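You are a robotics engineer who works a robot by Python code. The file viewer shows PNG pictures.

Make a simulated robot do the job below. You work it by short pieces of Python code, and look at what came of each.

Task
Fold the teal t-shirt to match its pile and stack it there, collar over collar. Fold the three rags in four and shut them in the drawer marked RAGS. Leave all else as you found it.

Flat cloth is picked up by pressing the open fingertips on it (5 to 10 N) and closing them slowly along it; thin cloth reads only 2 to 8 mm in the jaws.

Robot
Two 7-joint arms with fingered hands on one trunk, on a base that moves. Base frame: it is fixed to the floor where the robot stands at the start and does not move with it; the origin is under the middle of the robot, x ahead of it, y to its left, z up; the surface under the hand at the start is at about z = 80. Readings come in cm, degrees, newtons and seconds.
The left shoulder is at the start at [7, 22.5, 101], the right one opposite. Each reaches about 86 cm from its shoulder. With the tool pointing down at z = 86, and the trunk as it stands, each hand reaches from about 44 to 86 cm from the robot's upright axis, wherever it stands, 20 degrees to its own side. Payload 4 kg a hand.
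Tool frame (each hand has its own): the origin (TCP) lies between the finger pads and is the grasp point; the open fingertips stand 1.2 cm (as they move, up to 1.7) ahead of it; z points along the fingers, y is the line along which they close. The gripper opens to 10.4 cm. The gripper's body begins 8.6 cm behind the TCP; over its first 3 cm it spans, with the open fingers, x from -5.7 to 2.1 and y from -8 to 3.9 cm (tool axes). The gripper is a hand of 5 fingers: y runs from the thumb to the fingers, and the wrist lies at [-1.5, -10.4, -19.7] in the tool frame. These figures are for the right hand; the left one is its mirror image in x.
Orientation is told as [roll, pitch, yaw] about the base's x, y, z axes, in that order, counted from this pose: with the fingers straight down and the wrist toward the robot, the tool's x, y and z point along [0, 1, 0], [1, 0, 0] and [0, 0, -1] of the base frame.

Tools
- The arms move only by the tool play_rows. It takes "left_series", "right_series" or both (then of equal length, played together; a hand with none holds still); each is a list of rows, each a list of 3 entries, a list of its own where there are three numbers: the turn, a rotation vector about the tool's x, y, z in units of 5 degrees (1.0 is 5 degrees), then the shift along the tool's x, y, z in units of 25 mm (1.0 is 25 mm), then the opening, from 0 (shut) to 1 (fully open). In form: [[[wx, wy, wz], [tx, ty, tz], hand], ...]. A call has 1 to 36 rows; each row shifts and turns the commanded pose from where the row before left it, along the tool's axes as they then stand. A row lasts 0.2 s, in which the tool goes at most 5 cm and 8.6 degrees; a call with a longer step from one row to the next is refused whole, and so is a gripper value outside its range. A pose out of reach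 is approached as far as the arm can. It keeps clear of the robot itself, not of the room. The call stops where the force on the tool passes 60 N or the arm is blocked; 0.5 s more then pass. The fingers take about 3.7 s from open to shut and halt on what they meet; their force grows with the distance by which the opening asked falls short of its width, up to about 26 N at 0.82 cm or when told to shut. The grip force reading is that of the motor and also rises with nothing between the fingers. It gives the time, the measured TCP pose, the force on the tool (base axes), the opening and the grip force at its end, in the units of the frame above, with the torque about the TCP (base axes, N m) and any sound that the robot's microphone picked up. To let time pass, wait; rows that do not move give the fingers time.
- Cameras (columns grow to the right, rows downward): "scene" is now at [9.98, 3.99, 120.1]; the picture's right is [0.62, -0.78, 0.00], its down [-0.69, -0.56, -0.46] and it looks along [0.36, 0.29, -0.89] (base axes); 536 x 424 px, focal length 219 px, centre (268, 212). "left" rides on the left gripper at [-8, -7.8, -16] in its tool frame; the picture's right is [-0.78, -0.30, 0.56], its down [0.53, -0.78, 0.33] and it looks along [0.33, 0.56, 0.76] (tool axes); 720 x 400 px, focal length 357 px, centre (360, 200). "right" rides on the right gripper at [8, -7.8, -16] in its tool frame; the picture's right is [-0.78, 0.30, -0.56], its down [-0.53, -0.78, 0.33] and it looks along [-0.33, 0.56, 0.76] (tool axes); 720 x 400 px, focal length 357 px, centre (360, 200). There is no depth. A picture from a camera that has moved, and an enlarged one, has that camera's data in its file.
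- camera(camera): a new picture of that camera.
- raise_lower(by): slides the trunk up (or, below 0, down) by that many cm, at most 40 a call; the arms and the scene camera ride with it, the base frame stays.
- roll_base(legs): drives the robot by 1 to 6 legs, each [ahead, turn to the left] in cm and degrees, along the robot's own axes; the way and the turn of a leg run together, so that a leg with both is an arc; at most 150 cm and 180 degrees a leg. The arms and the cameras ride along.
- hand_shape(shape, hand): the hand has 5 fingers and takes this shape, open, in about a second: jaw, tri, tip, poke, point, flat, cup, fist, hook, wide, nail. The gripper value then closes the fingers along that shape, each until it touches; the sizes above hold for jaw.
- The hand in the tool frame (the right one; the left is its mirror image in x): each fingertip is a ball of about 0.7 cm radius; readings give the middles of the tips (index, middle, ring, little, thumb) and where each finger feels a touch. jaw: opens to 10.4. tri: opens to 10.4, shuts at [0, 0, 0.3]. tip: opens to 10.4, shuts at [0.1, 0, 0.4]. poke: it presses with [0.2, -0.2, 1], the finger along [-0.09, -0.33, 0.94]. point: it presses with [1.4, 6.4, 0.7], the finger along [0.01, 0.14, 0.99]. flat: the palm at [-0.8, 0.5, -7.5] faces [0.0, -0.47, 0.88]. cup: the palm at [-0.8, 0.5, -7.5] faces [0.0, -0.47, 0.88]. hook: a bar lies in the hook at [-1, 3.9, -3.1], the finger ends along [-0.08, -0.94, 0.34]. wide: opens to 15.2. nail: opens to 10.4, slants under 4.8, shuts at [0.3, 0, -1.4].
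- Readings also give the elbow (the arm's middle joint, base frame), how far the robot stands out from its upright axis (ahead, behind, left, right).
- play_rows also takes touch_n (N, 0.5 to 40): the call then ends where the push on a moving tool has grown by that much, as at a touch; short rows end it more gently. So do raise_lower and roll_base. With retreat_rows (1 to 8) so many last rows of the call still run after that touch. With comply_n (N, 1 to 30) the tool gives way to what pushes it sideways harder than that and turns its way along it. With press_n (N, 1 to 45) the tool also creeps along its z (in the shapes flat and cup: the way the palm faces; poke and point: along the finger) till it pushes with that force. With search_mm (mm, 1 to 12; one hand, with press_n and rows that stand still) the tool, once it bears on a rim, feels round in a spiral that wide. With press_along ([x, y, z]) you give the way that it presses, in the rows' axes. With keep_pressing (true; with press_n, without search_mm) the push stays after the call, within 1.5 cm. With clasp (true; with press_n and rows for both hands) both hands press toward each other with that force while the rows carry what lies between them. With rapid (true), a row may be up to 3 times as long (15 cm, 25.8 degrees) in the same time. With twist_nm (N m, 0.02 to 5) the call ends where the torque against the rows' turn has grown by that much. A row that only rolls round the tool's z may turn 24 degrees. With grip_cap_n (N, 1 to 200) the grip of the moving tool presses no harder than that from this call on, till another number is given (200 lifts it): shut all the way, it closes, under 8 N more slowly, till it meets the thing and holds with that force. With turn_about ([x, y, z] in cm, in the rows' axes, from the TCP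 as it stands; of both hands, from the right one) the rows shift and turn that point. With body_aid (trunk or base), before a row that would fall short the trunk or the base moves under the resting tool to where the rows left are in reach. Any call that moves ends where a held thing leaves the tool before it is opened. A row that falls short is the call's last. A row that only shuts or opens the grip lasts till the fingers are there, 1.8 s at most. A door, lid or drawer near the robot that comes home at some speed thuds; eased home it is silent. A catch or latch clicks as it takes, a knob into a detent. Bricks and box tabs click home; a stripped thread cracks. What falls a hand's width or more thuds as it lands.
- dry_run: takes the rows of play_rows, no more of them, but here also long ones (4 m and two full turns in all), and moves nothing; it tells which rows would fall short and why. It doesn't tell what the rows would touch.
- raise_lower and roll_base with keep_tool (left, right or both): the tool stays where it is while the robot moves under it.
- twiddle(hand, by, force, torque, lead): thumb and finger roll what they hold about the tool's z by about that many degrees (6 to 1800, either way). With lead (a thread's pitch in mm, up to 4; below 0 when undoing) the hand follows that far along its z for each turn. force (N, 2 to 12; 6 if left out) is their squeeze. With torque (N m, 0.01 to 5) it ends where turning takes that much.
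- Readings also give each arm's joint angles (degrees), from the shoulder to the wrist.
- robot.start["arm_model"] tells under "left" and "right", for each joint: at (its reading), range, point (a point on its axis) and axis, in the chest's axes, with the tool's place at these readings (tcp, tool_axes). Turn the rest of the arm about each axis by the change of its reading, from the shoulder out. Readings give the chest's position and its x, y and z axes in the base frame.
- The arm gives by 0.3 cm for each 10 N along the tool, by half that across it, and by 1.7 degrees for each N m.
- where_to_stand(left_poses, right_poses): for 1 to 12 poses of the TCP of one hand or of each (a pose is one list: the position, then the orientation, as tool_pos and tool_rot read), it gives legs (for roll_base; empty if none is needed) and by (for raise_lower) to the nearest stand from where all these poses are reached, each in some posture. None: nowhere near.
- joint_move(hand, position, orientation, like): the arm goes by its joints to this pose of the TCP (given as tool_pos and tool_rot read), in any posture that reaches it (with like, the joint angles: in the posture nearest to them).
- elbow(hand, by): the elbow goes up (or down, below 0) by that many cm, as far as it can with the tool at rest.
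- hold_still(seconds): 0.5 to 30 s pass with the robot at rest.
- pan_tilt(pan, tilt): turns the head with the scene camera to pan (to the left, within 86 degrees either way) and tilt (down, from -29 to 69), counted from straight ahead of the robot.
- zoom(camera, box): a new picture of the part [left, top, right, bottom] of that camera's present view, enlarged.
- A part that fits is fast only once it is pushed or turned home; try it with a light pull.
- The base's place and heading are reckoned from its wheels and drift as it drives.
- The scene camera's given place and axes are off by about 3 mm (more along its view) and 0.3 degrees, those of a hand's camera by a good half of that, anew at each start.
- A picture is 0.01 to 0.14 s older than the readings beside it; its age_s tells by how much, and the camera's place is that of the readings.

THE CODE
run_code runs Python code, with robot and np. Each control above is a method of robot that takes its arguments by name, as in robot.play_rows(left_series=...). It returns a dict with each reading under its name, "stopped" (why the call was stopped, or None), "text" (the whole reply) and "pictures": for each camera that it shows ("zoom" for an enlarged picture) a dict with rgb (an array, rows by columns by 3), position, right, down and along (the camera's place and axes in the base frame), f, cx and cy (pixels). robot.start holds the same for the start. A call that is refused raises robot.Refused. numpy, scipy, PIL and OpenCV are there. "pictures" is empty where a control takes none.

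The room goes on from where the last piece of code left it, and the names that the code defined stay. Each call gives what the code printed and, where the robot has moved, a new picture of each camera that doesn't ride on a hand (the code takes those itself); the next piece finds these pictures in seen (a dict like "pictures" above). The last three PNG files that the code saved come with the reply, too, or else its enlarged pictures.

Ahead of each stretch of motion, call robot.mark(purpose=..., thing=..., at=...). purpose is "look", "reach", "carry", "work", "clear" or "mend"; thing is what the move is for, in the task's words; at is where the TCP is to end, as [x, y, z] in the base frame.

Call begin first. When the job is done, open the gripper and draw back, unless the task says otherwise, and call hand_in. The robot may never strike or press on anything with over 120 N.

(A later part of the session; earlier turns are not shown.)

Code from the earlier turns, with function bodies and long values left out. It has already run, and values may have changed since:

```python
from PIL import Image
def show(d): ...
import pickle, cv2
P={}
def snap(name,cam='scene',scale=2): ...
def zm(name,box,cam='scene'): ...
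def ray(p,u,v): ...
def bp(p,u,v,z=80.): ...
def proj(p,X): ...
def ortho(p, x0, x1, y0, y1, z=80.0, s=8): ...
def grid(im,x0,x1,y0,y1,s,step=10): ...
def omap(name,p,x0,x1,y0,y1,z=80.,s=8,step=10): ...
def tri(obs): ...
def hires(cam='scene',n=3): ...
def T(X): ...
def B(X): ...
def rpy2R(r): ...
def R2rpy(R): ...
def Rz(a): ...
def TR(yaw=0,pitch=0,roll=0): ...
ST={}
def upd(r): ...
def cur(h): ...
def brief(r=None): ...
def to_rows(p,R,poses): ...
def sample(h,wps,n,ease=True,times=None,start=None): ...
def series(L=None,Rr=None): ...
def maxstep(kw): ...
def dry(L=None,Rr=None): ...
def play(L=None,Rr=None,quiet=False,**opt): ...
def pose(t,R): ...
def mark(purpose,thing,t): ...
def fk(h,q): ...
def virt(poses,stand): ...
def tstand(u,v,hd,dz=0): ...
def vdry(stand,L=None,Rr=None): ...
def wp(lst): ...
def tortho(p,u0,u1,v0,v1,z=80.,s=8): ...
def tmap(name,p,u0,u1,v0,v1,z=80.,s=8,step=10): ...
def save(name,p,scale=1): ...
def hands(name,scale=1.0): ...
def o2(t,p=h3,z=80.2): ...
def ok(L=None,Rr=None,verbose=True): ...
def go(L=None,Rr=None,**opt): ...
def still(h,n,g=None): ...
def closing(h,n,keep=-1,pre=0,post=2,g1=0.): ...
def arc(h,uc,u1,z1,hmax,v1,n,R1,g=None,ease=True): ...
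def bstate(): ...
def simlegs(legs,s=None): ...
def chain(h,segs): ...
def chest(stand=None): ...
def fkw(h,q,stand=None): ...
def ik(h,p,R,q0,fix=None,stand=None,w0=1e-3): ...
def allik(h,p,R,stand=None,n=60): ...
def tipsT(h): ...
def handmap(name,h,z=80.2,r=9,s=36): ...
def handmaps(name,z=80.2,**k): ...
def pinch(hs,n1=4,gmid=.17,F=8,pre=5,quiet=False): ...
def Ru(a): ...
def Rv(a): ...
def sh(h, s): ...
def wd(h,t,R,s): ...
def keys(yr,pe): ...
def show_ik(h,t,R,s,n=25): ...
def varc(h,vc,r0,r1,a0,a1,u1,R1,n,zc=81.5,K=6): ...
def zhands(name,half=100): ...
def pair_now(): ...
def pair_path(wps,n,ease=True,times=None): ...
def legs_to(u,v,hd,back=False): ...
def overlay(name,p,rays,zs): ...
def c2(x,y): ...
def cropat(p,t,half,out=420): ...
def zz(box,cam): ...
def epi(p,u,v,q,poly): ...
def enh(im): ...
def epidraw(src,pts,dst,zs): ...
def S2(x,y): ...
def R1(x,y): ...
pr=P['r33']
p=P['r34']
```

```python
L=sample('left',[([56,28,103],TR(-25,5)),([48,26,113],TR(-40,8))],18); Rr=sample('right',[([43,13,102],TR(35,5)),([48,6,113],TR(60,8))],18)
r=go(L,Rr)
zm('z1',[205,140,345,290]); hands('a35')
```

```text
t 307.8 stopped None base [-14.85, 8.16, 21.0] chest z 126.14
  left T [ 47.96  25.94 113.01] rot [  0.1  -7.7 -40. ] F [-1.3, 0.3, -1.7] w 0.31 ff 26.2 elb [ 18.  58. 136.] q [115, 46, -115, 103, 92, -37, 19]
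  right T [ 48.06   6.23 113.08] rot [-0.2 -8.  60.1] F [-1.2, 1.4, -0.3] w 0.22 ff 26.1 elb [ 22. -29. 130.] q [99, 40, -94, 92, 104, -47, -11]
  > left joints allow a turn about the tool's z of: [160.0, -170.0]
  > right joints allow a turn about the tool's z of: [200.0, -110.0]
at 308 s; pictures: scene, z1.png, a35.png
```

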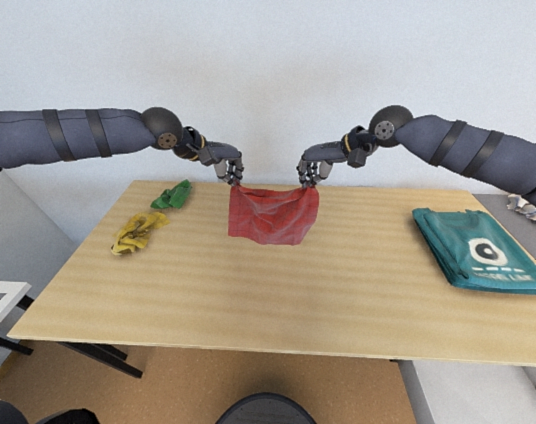

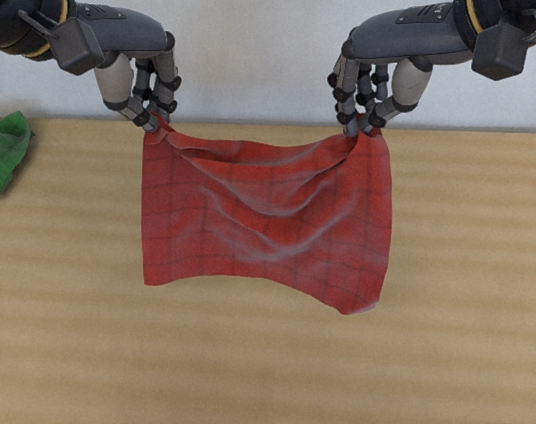

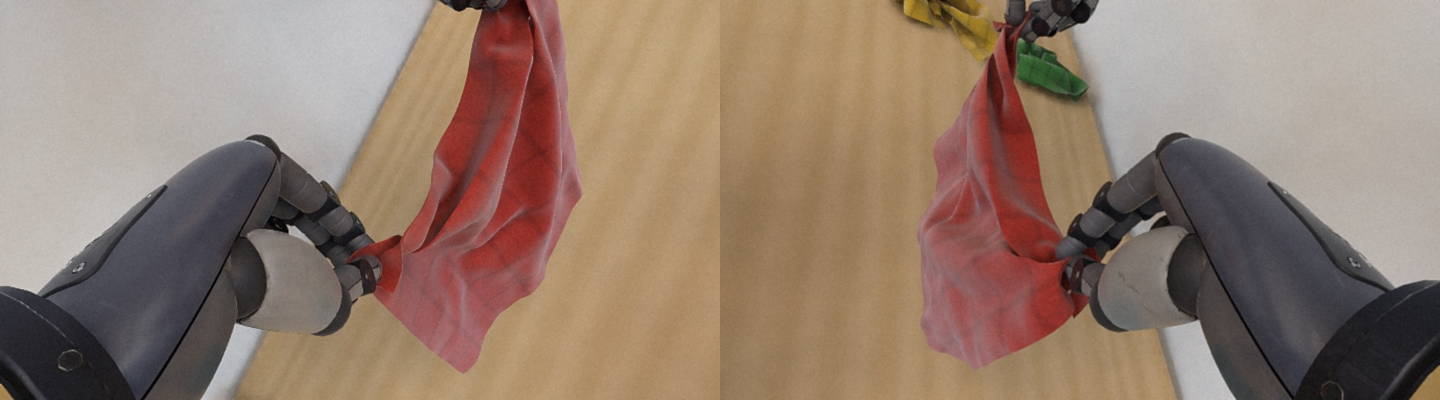

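```python
z=zm('z1',[220,170,330,255]); aL,aR=P['a35L'],P['a35R']
z0=robot.zoom(camera='scene',box=[205,140,345,290])['pictures']['zoom']
for nm,o in[('BL',[(z0,146,285),(aL,465,372)]),('BR',[(z0,378,305),(aR,260,370)]),('BL-R',[(z0,146,285),(aR,215,146)]),('BR-L',[(z0,345,314),(aL,581,195)])]:
    X,e=tri(o); print(nm,T(X),e)
def vmap(name,p,u,v0,v1,z0,z1,s=18):
    H=int((z1-z0)*s); W=int((v1-v0)*s); Z=z1-(np.arange(H)+.5)/s; V=v1-(np.arange(W)+.5)/s
    ZZ,VV=np.meshgrid(Z,V,indexing='ij'); D=B(np.stack([np.full_like(ZZ,u),VV,ZZ],-1))-np.array(p['position']); a=D@np.array(p['along'])
    x=p['cx']+p['f']*(D@np.array(p['right']))/a; y=p['cy']+p['f']*(D@np.array(p['down']))/a
    im=grid(cv2.remap(p['rgb'],(x-.5).astype('f4'),(y-.5).astype('f4'),cv2.INTER_CUBIC),z0,z1,v0,v1,s,5); Image.fromarray(im).save(name+'.png')
vmap('m',z,48,-5,36,78,118)
```

```text
BL [53.78 31.48 81.11] [array([-1.8,  0.4]), array([ 0.1, -2.3])]
BR [55.28  1.25 79.68] [array([-12.1, -10. ]), array([-9.7, 16.7])]
BL-R [49.13 29.83 87.92] [array([-2.1, -3.7]), array([-3.2,  2.7])]
BR-L [49.33  5.32 82.17] [array([-5.4,  4.6]), array([-2.7, -6.9])]
at 310 s; pictures: z1.png, m.png
```

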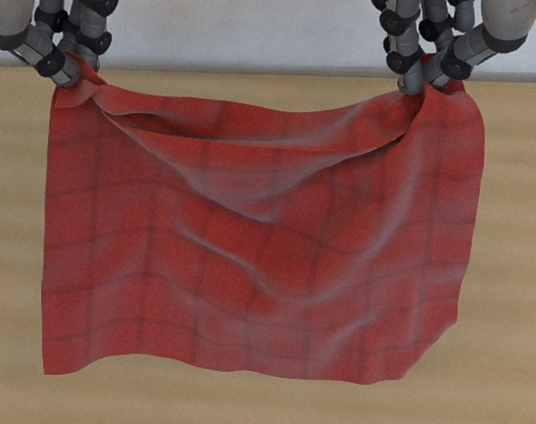

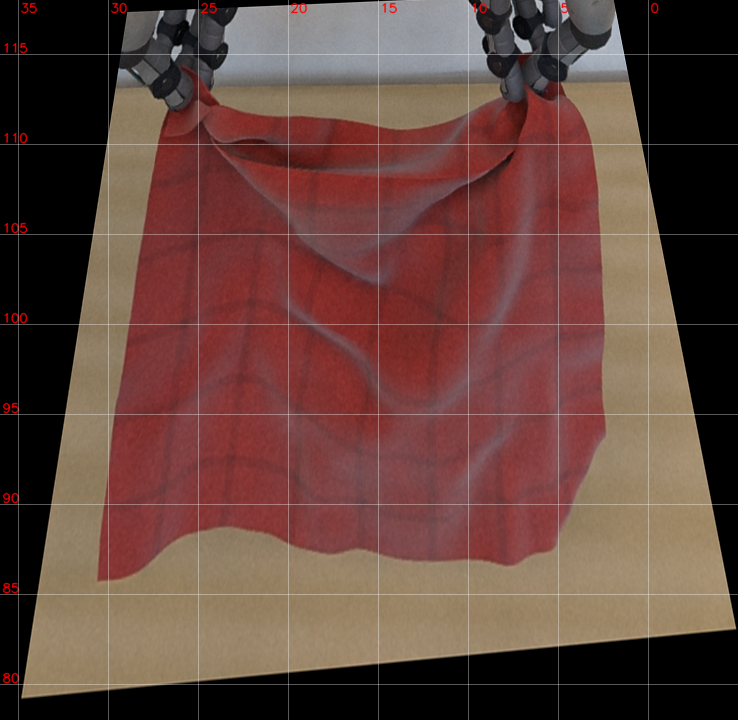

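```python
L=sample('left',[([48,27.6,113],TR(-35,8))],5); Rr=sample('right',[([48,4.6,113],TR(55,8))],5)
r=go(L,Rr)
z=zm('z1',[215,170,335,260]); vmap('m',z,48,-5,36,78,118); hands('a35')
```

```text
t 312.9 stopped None base [-14.85, 8.17, 21.0] chest z 126.12
  left T [ 47.98  27.55 112.99] rot [ -0.2  -8.3 -34.7] F [-0.2, -1.7, -0.1] w 0.3 ff 26.9 elb [ 17.  59. 136.] q [116, 48, -116, 105, 86, -38, 28]
  right T [ 48.02   4.61 113.  ] rot [ 0.2 -7.9 55.1] F [-1.1, 3.3, 0.3] w 0.22 ff 26.8 elb [ 21. -30. 131.] q [101, 42, -97, 95, 102, -45, -5]
  > left joints allow a turn about the tool's z of: [170.0, -180.0]
  > right joints allow a turn about the tool's z of: [190.0, -140.0]
at 314 s; pictures: scene, z1.png, m.png, a35.png
```

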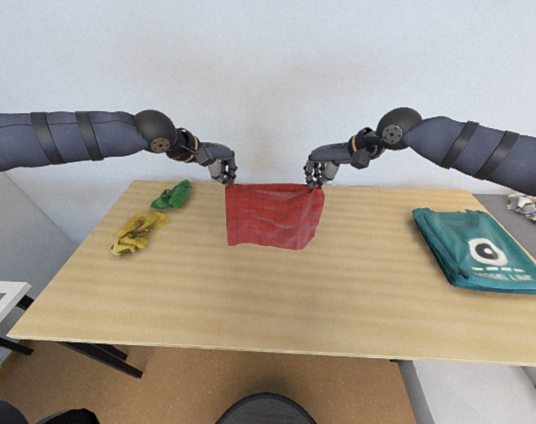

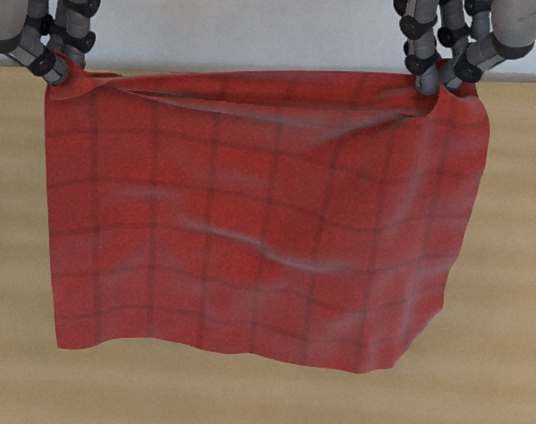

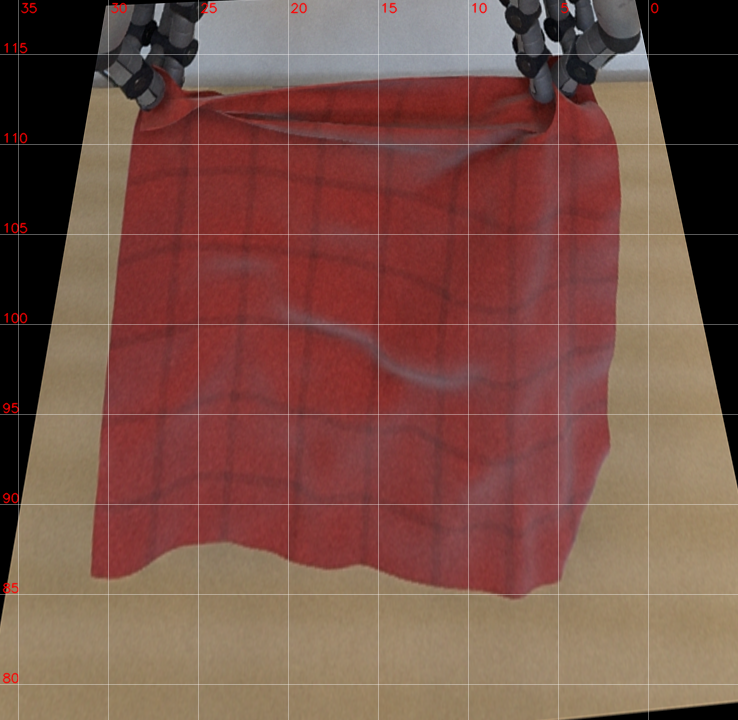

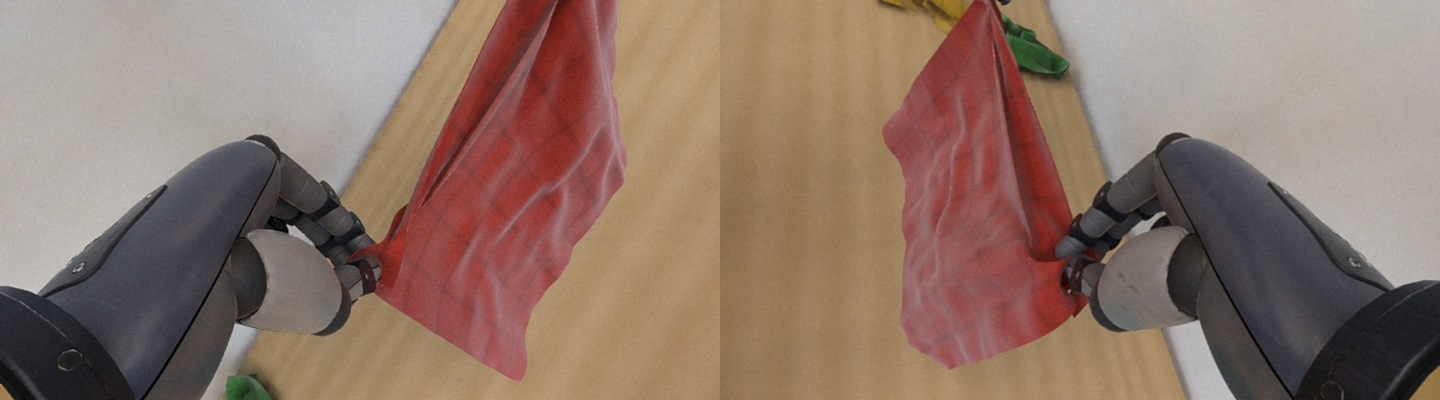

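```python
mark('work','red rag, fold in half',[50,22.5,83])
print(pair_now())
L,Rr=pair_path([([58,12.5,113],0,0,23,0),([61.5,11.5,110.5],0,0,23,0),([57,11,107],0,0,23,0),([48,11,101],0,0,23,0),([38.5,11,93.5],0,0,23,0)],30,times=[5,8,12,19,27])
r=go(L,Rr)
z=zm('z1',[215,200,345,300]); tmap('m',z,28,66,-12,34,80.3,16,5); hands('a36')
```

```text
(array([ 48.  ,  16.08, 113.  ]), np.float64(0.08670728108964454), np.float64(22.94544181313579))
t 319.8 stopped None base [-14.85, 8.17, 21.0] chest z 126.21
  left T [38.52 22.57 93.44] rot [ -0.1  -8.4 -35.1] F [1.9, -1.0, 0.0] w 0.3 ff 25.9 elb [ 20.  59. 124.] q [86, 47, -115, 119, 27, -40, 70]
  right T [38.47 -0.56 93.49] rot [ 0.1 -7.9 55.1] F [-1.1, 3.4, 1.5] w 0.22 ff 26.4 elb [ 15. -36. 123.] q [82, 56, -107, 112, 71, -25, 7]
  > left joints allow a turn about the tool's z of: [30.0, -130.0]
  > right joints allow a turn about the tool's z of: [0.0, 0.0]
at 320 s; pictures: scene, z1.png, m.png, a36.png
```

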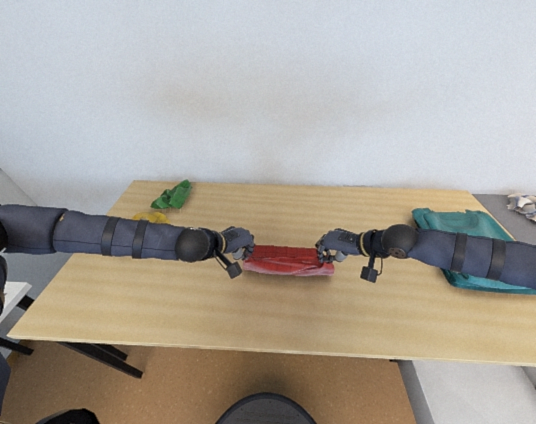

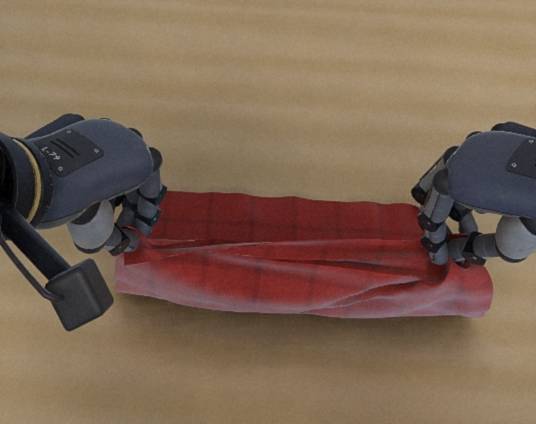

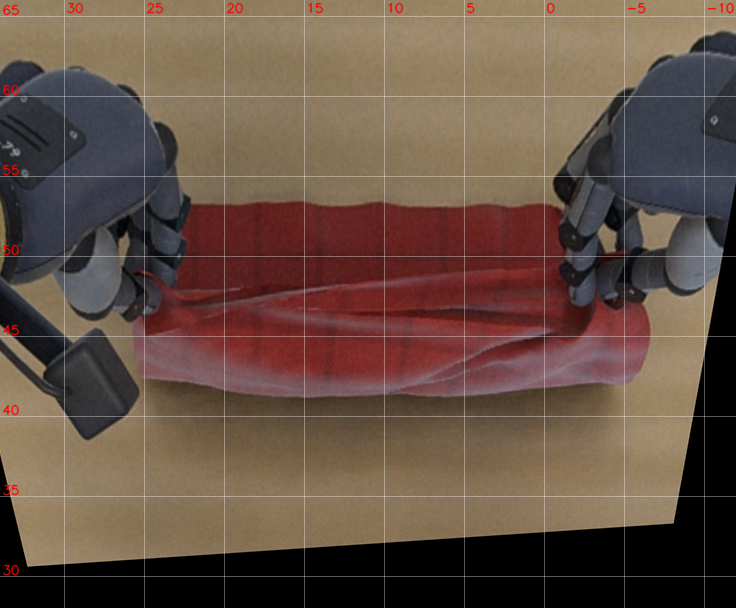

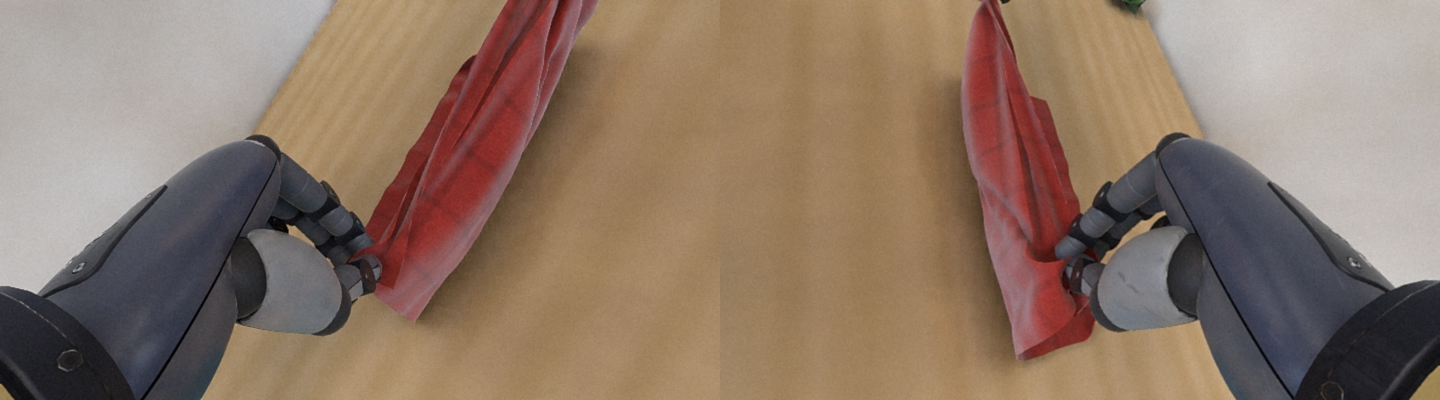

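```python
L,Rr=pair_path([([39.5,10.8,91.3],0,0,23,0),([44,10.7,88.3],0,0,23,0),([48.3,10.6,84.6],0,0,23,0),([49.6,10.6,82.7],0,0,23,0)],12)
r=go(L,Rr)
z=zm('z1',[215,200,345,300]); tmap('m',z,28,66,-12,34,80.8,16,5); hands('a36')
```

```text
t 322.6 stopped None base [-14.85, 8.16, 21.0] chest z 126.23
  left T [49.57 22.11 82.64] rot [ -0.1  -8.3 -35.2] F [0.5, -1.9, 1.2] w 0.3 ff 26.1 elb [ 24.  51. 118.] q [76, 31, -117, 82, 29, -20, 66]
  right T [49.61 -0.98 82.65] rot [ 0.2 -7.8 55.1] F [-0.8, 2.5, -0.2] w 0.22 ff 25.8 elb [ 20. -28. 115.] q [65, 38, -96, 72, 108, -24, -41]
  > left joints allow a turn about the tool's z of: [90.0, -160.0]
  > right joints allow a turn about the tool's z of: [0.0, -70.0]
at 323 s; pictures: scene, z1.png, m.png, a36.png
```

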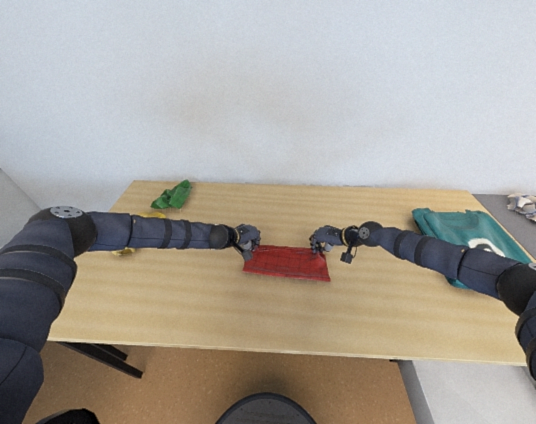

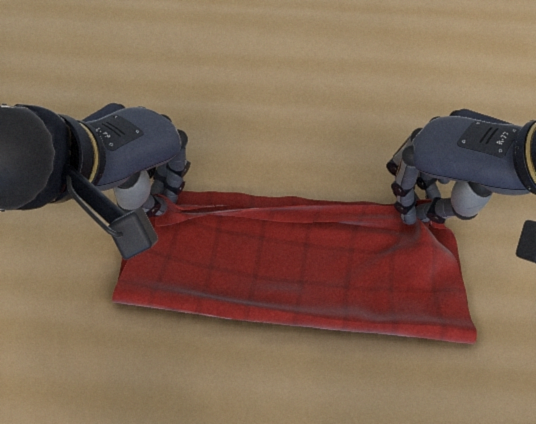

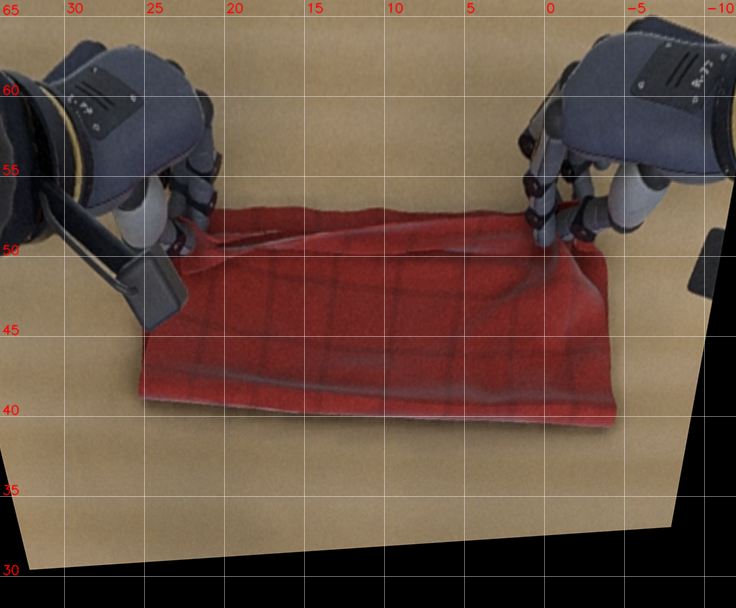

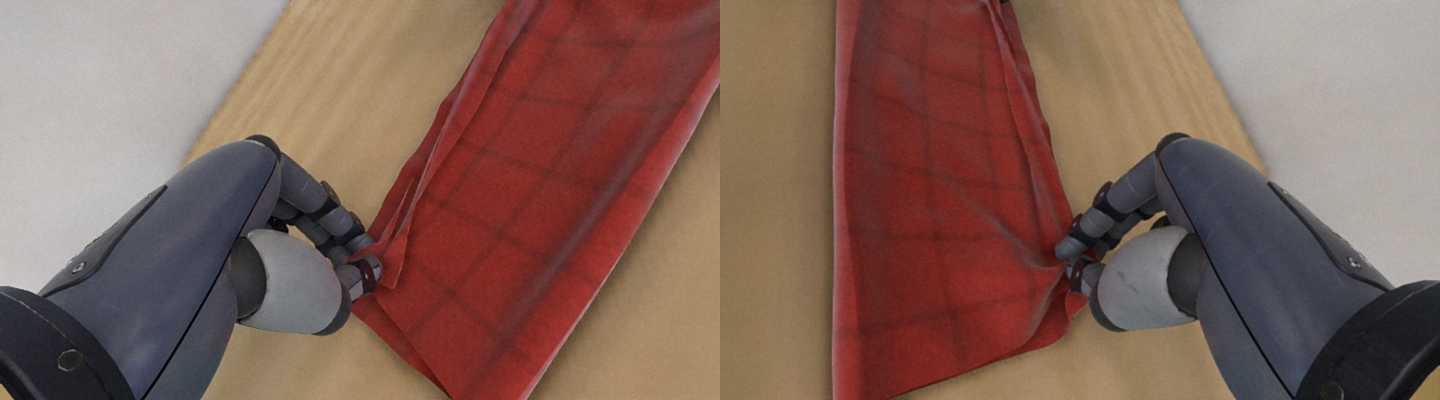

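```python
mark('clear','red rag',[50,36,97])
L=sample('left',[([49.8,22.6,83],None,.3),([51,24.5,87],None,.36),([48,40,98],TR(-25,10),.4)],17,ease=False,times=[6,10,17])
Rr=sample('right',[([49.8,-1.5,83],None,.3),([51,-2,87],None,.36),([45,3,96],TR(70,3),.42)],17,ease=False,times=[6,10,17])
r=go(L,Rr)
z=zm('z1',[215,200,345,300]); tmap('m',z,28,66,-12,34,80.8,16,5); hands('a36')
```

```text
t 327.7 stopped None base [-14.85, 8.16, 21.0] chest z 126.07
  left T [47.96 40.   98.04] rot [  0.1  -9.9 -24.6] F [-1.4, -0.3, -0.8] w 4.1 ff 0.0 elb [ 13.  64. 129.] q [102, 61, -124, 103, 59, -23, 40]
  right T [44.93  3.08 96.08] rot [-0.1 -2.9 70. ] F [-0.1, 1.4, 0.2] w 4.31 ff 0.1 elb [ 21. -30. 123.] q [84, 42, -100, 91, 105, -39, -32]
  > left joints allow a turn about the tool's z of: [0.0, -160.0]
  > right joints allow a turn about the tool's z of: [10.0, -140.0]
at 328 s; pictures: scene, z1.png, m.png, a36.png
```

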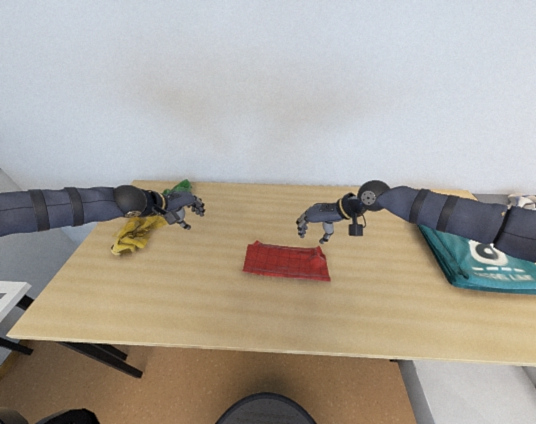

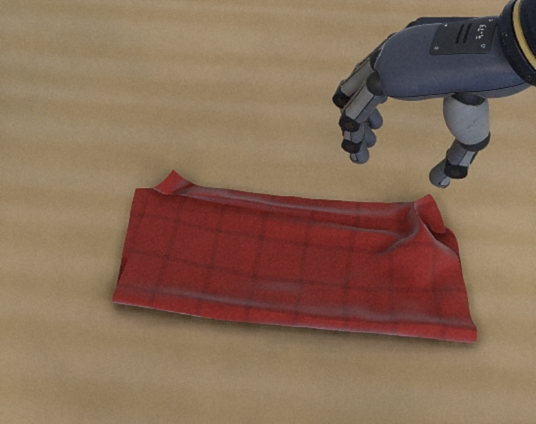

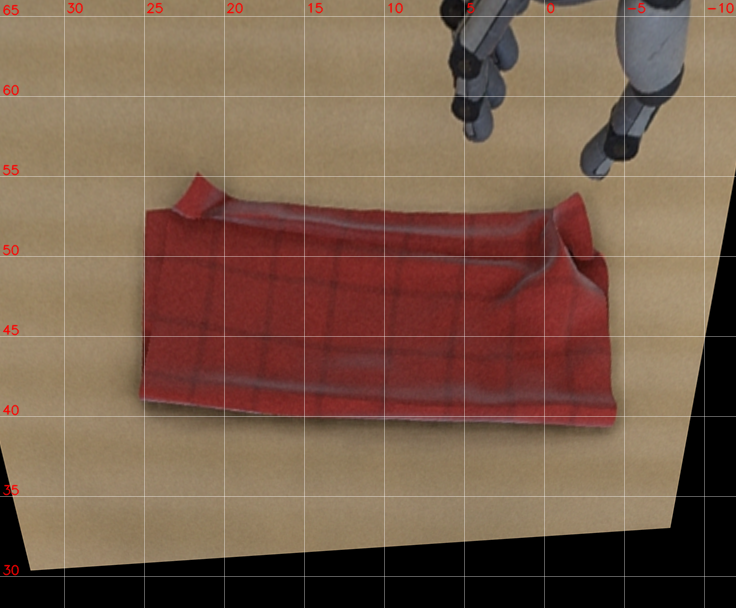

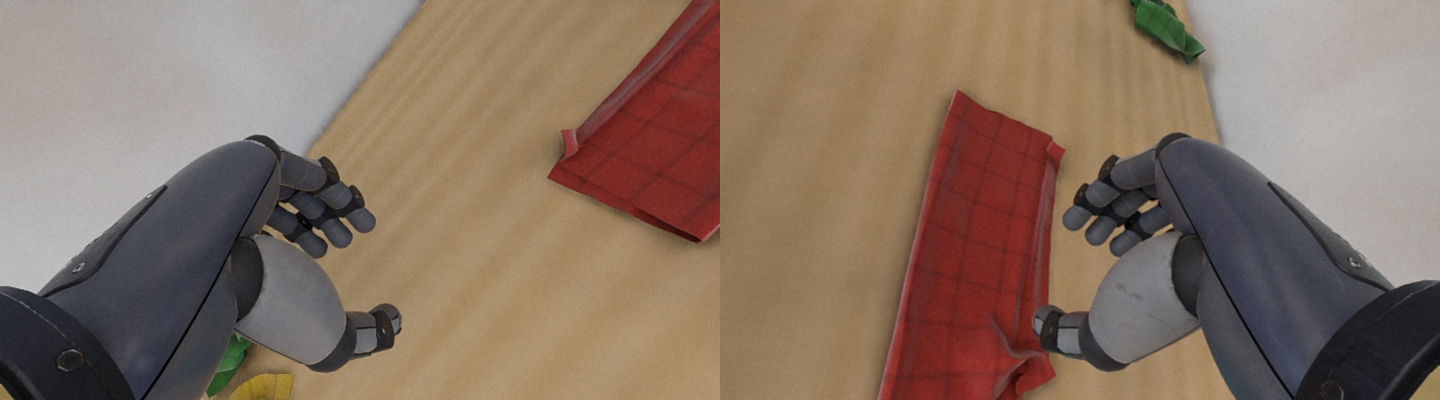

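```python
print(bstate())
print(cur('left'),cur('right'))
```

```text
[-10.89  12.98  -0.2 ]
(array([30.25, 54.64, 98.04]), array([[ 0.06,  0.98,  0.17],
       [ 1.  , -0.06, -0.01],
       [ 0.  ,  0.17, -0.99]])) (array([40.78, 19.12, 96.08]), array([[-1.  , -0.02,  0.  ],
       [-0.02,  1.  ,  0.05],
       [-0.  ,  0.05, -1.  ]]))
at 328 s; pictures: none, as the robot has not moved
```

```python
p=hires('scene',3); P['s1']=p
Image.fromarray(p['rgb']).save('s1.png')
tmap('m1',p,25,70,-15,40,80.3,s=18,step=5)
tmap('m2',p,30,95,35,95,80.5,s=14,step=5)
print(ST['left_joints'] if 'left_joints' in ST else [k for k in ST.keys()])
```

```text
['stopped', 't', 'left_tool_pos', 'left_tool_rot', 'left_force', 'left_moment', 'left_gripper_width', 'left_finger_force', 'left_shape', 'left_fingertips', 'left_joint angles', 'left_elbow', 'right_tool_pos', 'right_tool_rot', 'right_force', 'right_moment', 'right_gripper_width', 'right_finger_force', 'right_shape', 'right_fingertips', 'right_joint angles', 'right_elbow', 'trunk travel left (down, up)', 'robot x, y, heading', 'stands out', 'chest position', 'chest axes', 'head pan, tilt', 'arm_model', 'left hand out of reach, approached as far as the arm can', "left joints allow a turn about the tool's z of", "right joints allow a turn about the tool's z of", 'left_mean force', 'right_mean force', 'left_still pressing with', 'right_still pressing with', 'stopped in row 4 (left hand)', 'left_touch', 'right_touch', 'stopped in row 5 (right hand)']
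at 328 s; pictures: s1.png, m1.png, m2.png
```

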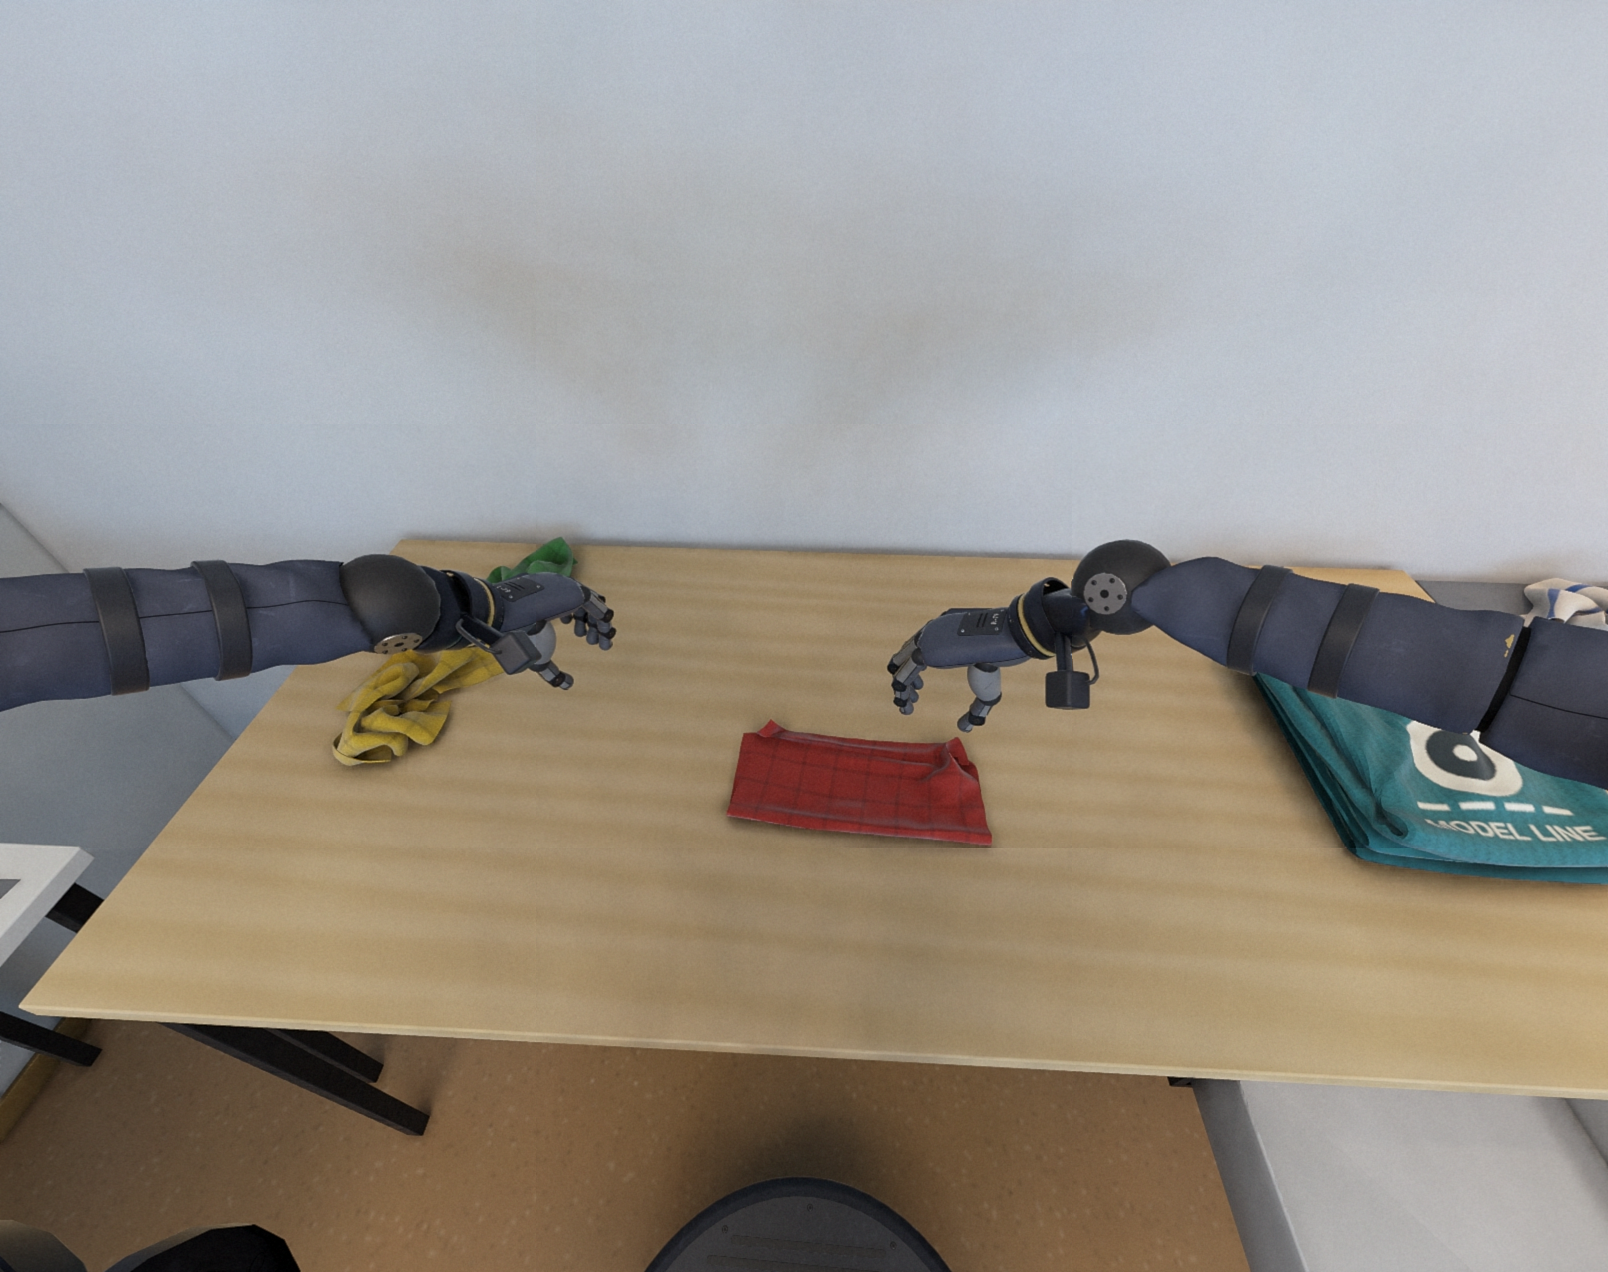

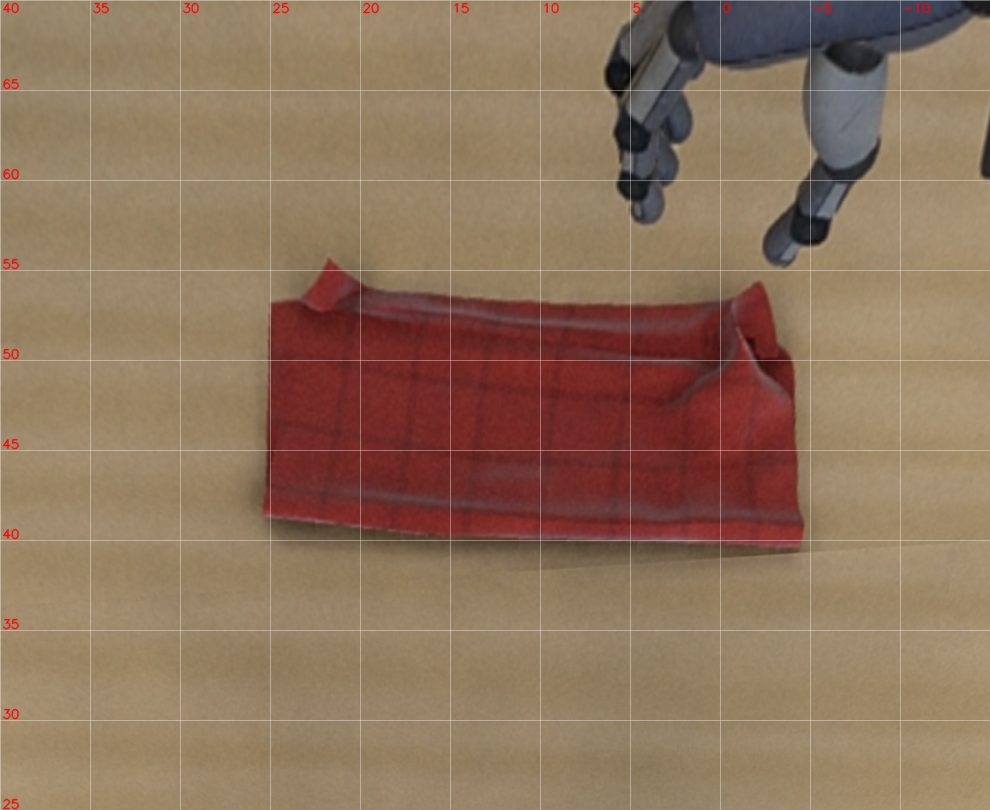

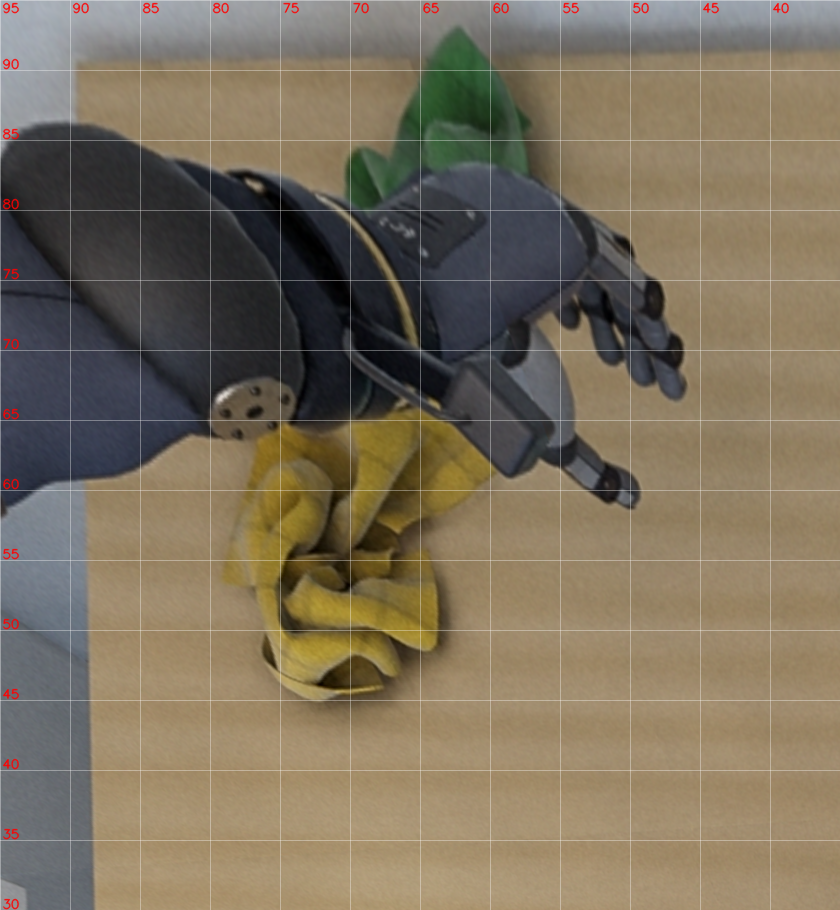

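```python
tgt=[46.6,23.0,82.2]
mark('reach','red rag',[46.6,23.0,81.2])
Rr=sample('right',[([46.3,17,89],TR(85,2),.44),(tgt,TR(90,2),.44)],10)
go(None,Rr)
handmap('h1','right',80.3)
a=zz([200,120,480,400],'right'); b=robot.camera(camera='left')['pictures']['left']
Image.fromarray(a['rgb']).save('h2.png'); Image.fromarray(b['rgb']).save('h3.png')
print(tipsT('right'))
```

```text
t 330.8 stopped None base [-14.85, 8.17, 21.0] chest z 126.13
  left T [47.94 40.02 98.05] rot [  0.1  -9.9 -24.6] F [-0.8, -1.1, -0.7] w 4.1 ff 0.1 elb [ 13.  64. 129.] q [102, 61, -124, 103, 59, -23, 41]
  right T [46.69 22.89 82.16] rot [ 0.1 -1.8 90.2] F [-0.5, 1.1, -0.4] w 4.47 ff 0.1 elb [ 26.  -7. 112.] q [66, -1, -93, 40, 113, -48, -67]
  > right joints allow a turn about the tool's z of: [20.0, -10.0]
[[46.12 25.87 81.87]
 [47.76 25.9  81.91]
 [49.41 25.96 82.12]
 [50.98 26.09 83.52]
 [46.6  19.81 81.74]]
at 331 s; pictures: scene, h1.png, h2.png, h3.png
```

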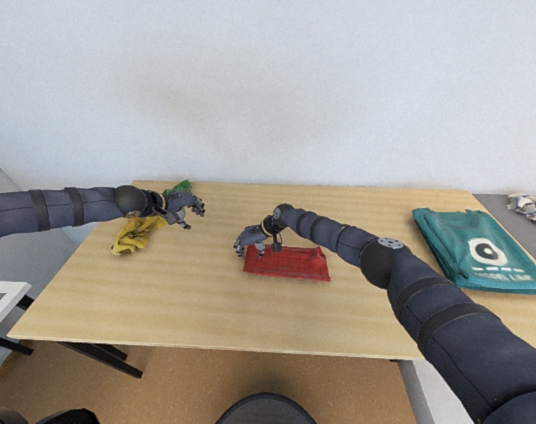

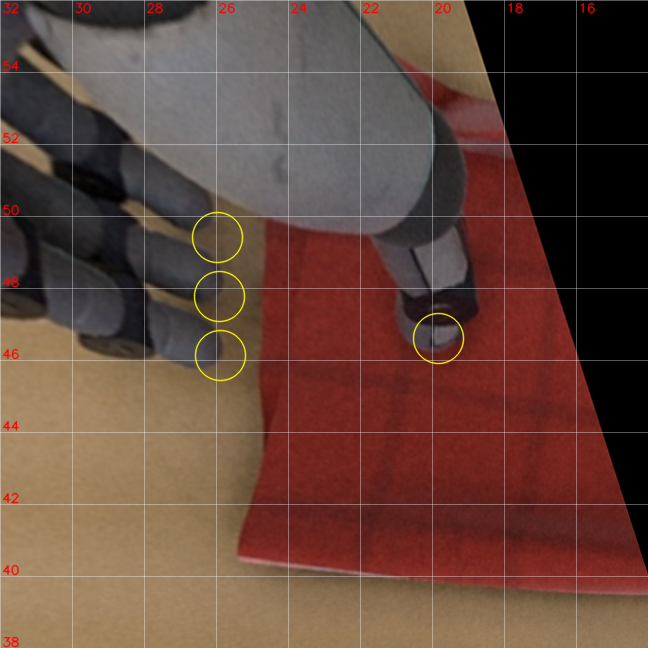

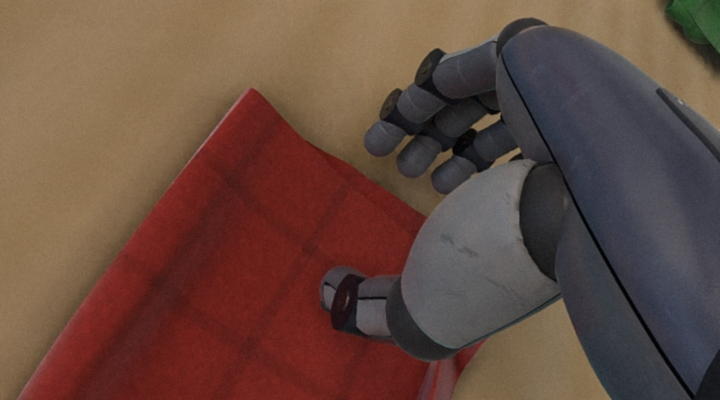

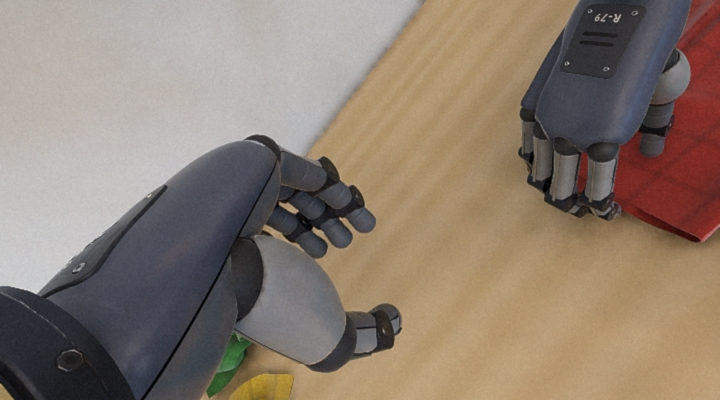

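```python
play(None,still('right',5),press_n=8,keep_pressing=True,quiet=True)
print(ST['right_tool_pos'],ST['right_force'],ST['right_fingertips'])
play(None,closing('right',4,0,post=0,g1=.24),press_n=8,keep_pressing=True,quiet=True)
print(ST['right_tool_pos'],ST['right_force'],ST['right_fingertips'],ST['right_gripper_width'])
a=zz([250,170,430,370],'right'); b=zz([500,100,720,290],'left')
Image.fromarray(a['rgb']).save('h2.png'); Image.fromarray(b['rgb']).save('h3.png')
```

```text
[35.26, 38.32, 81.32] [-0.8, 0.4, 7.6] [[0.55, 2.98, 0.38], [-1.09, 3.0, 0.34], [-2.74, 3.06, 0.13], [-4.3, 3.23, -1.27], [0.1, -3.09, 0.32]]
[35.08, 38.58, 81.28] [-1.9, 3.2, 10.9] [[0.61, 1.97, 0.34], [-1.02, 1.87, 0.25], [-2.69, 2.05, 0.16], [-4.3, 2.26, -1.22], [0.04, -1.82, 0.3]] 2.49
at 335 s; pictures: scene, h2.png, h3.png
```

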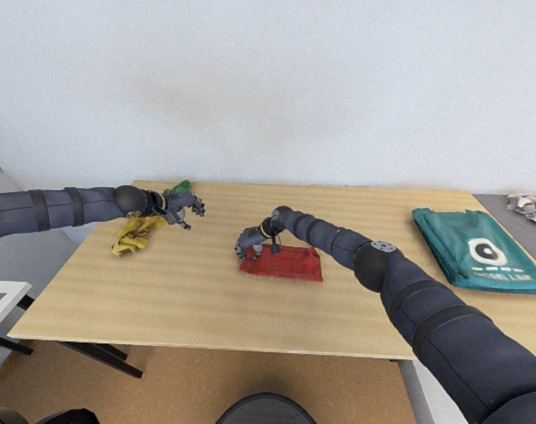

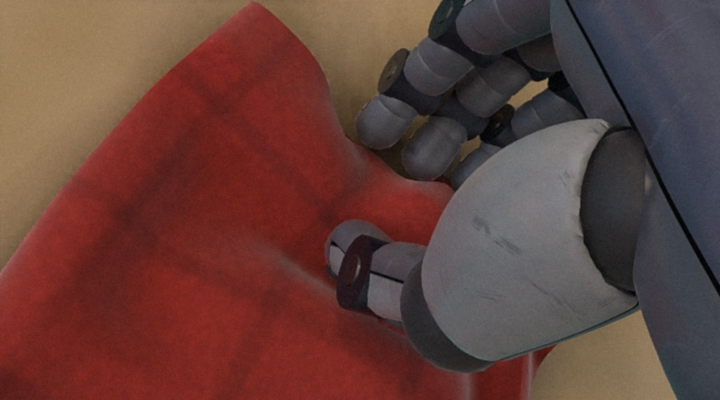

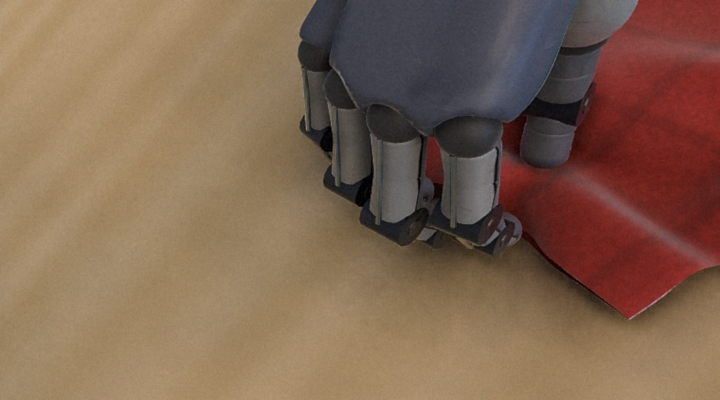

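```python
play(None,closing('right',4,0,post=2,g1=0),press_n=8,quiet=True)
print(ST['right_tool_pos'],ST['right_force'],ST['right_fingertips'],ST['right_gripper_width'],T(cur('right')[0]))
a=zz([250,170,430,370],'right'); b=zz([500,100,720,290],'left')
Image.fromarray(a['rgb']).save('h2.png'); Image.fromarray(b['rgb']).save('h3.png')
p=hires('scene',3); tmap('m1',p,30,62,-12,35,80.3,s=18,step=5)
```

```text
[35.23, 38.38, 81.06] [0.7, 0.7, 9.3] [[0.79, 1.11, 0.29], [-0.99, 0.98, 0.34], [-2.64, 0.58, 0.13], [-4.38, 0.78, -1.24], [0.1, -0.4, -0.05]] 0.79 [46.72 23.04 81.06]
at 338 s; pictures: scene, h2.png, h3.png, m1.png
```

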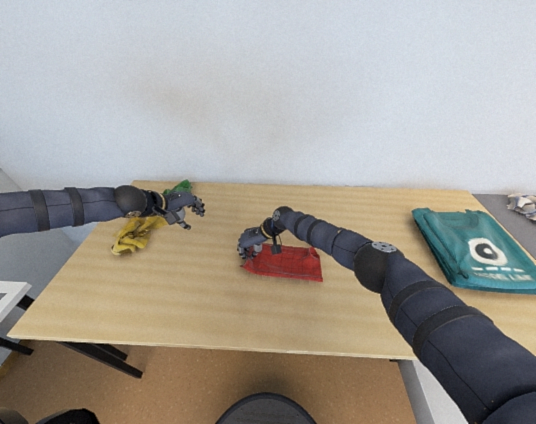

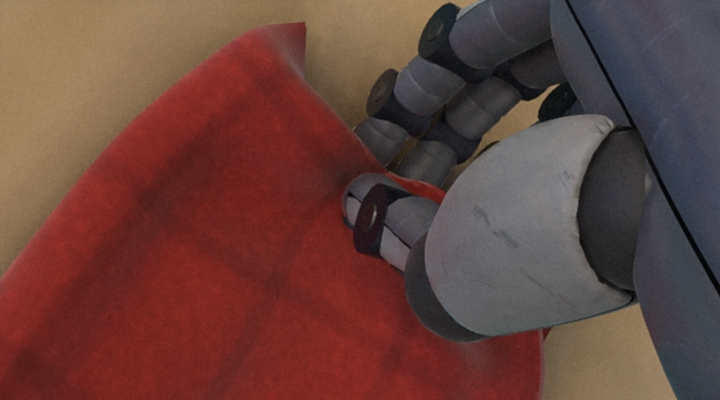

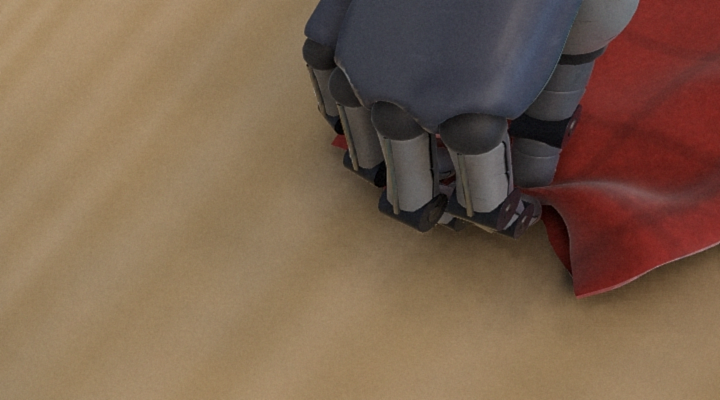

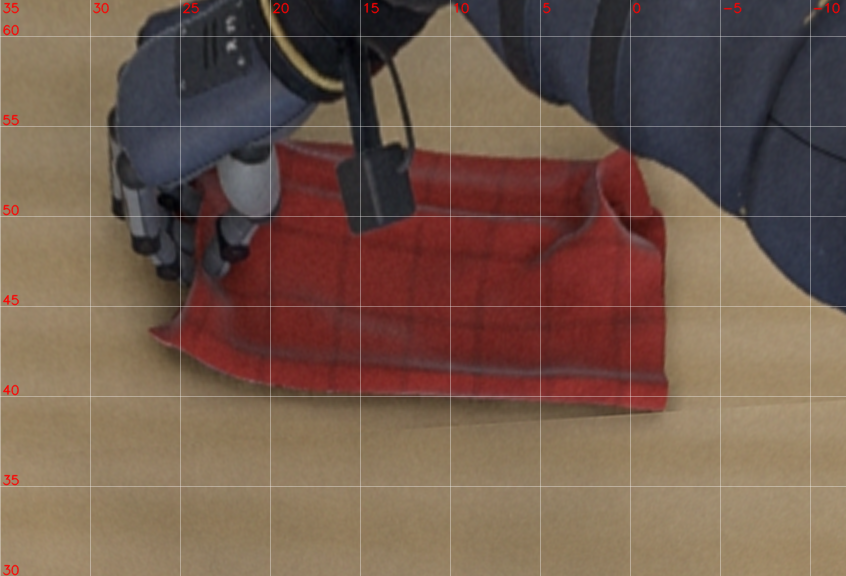

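```python
mark('work','red rag',[46.2,2.0,83.0])
Rr=varc('right',12.8,10.2,10.6,180,88,46.5,TR(90,14),9,zc=81.3)
go(None,Rr)
a=zz([170,120,510,400],'right'); b=robot.camera(camera='left')['pictures']['left']
Image.fromarray(a['rgb']).save('h2.png'); Image.fromarray(b['rgb']).save('h3.png')
zm('z1',[220,190,350,300])
print(ST['right_fingertips'])
```

```text
t 340.3 stopped None base [-14.85, 8.17, 21.0] chest z 126.14
  left T [47.92 40.02 98.06] rot [  0.1  -9.9 -24.6] F [0.1, -0.3, 0.0] w 4.1 ff 0.0 elb [ 13.  64. 129.] q [102, 61, -124, 103, 59, -23, 41]
  right T [46.44 12.37 91.52] rot [ -0.2 -14.   89.9] F [0.0, 1.3, 0.0] w 0.3 ff 26.3 elb [ 24. -22. 114.] q [67, 25, -83, 68, 120, -50, -69]
  > right joints allow a turn about the tool's z of: [30.0, -60.0]
[[0.95, 1.06, 0.46], [-1.08, 0.5, 0.27], [-2.7, 0.25, -0.02], [-4.24, 0.54, -1.22], [0.46, -0.25, 0.01]]
at 340 s; pictures: scene, h2.png, h3.png, z1.png
```

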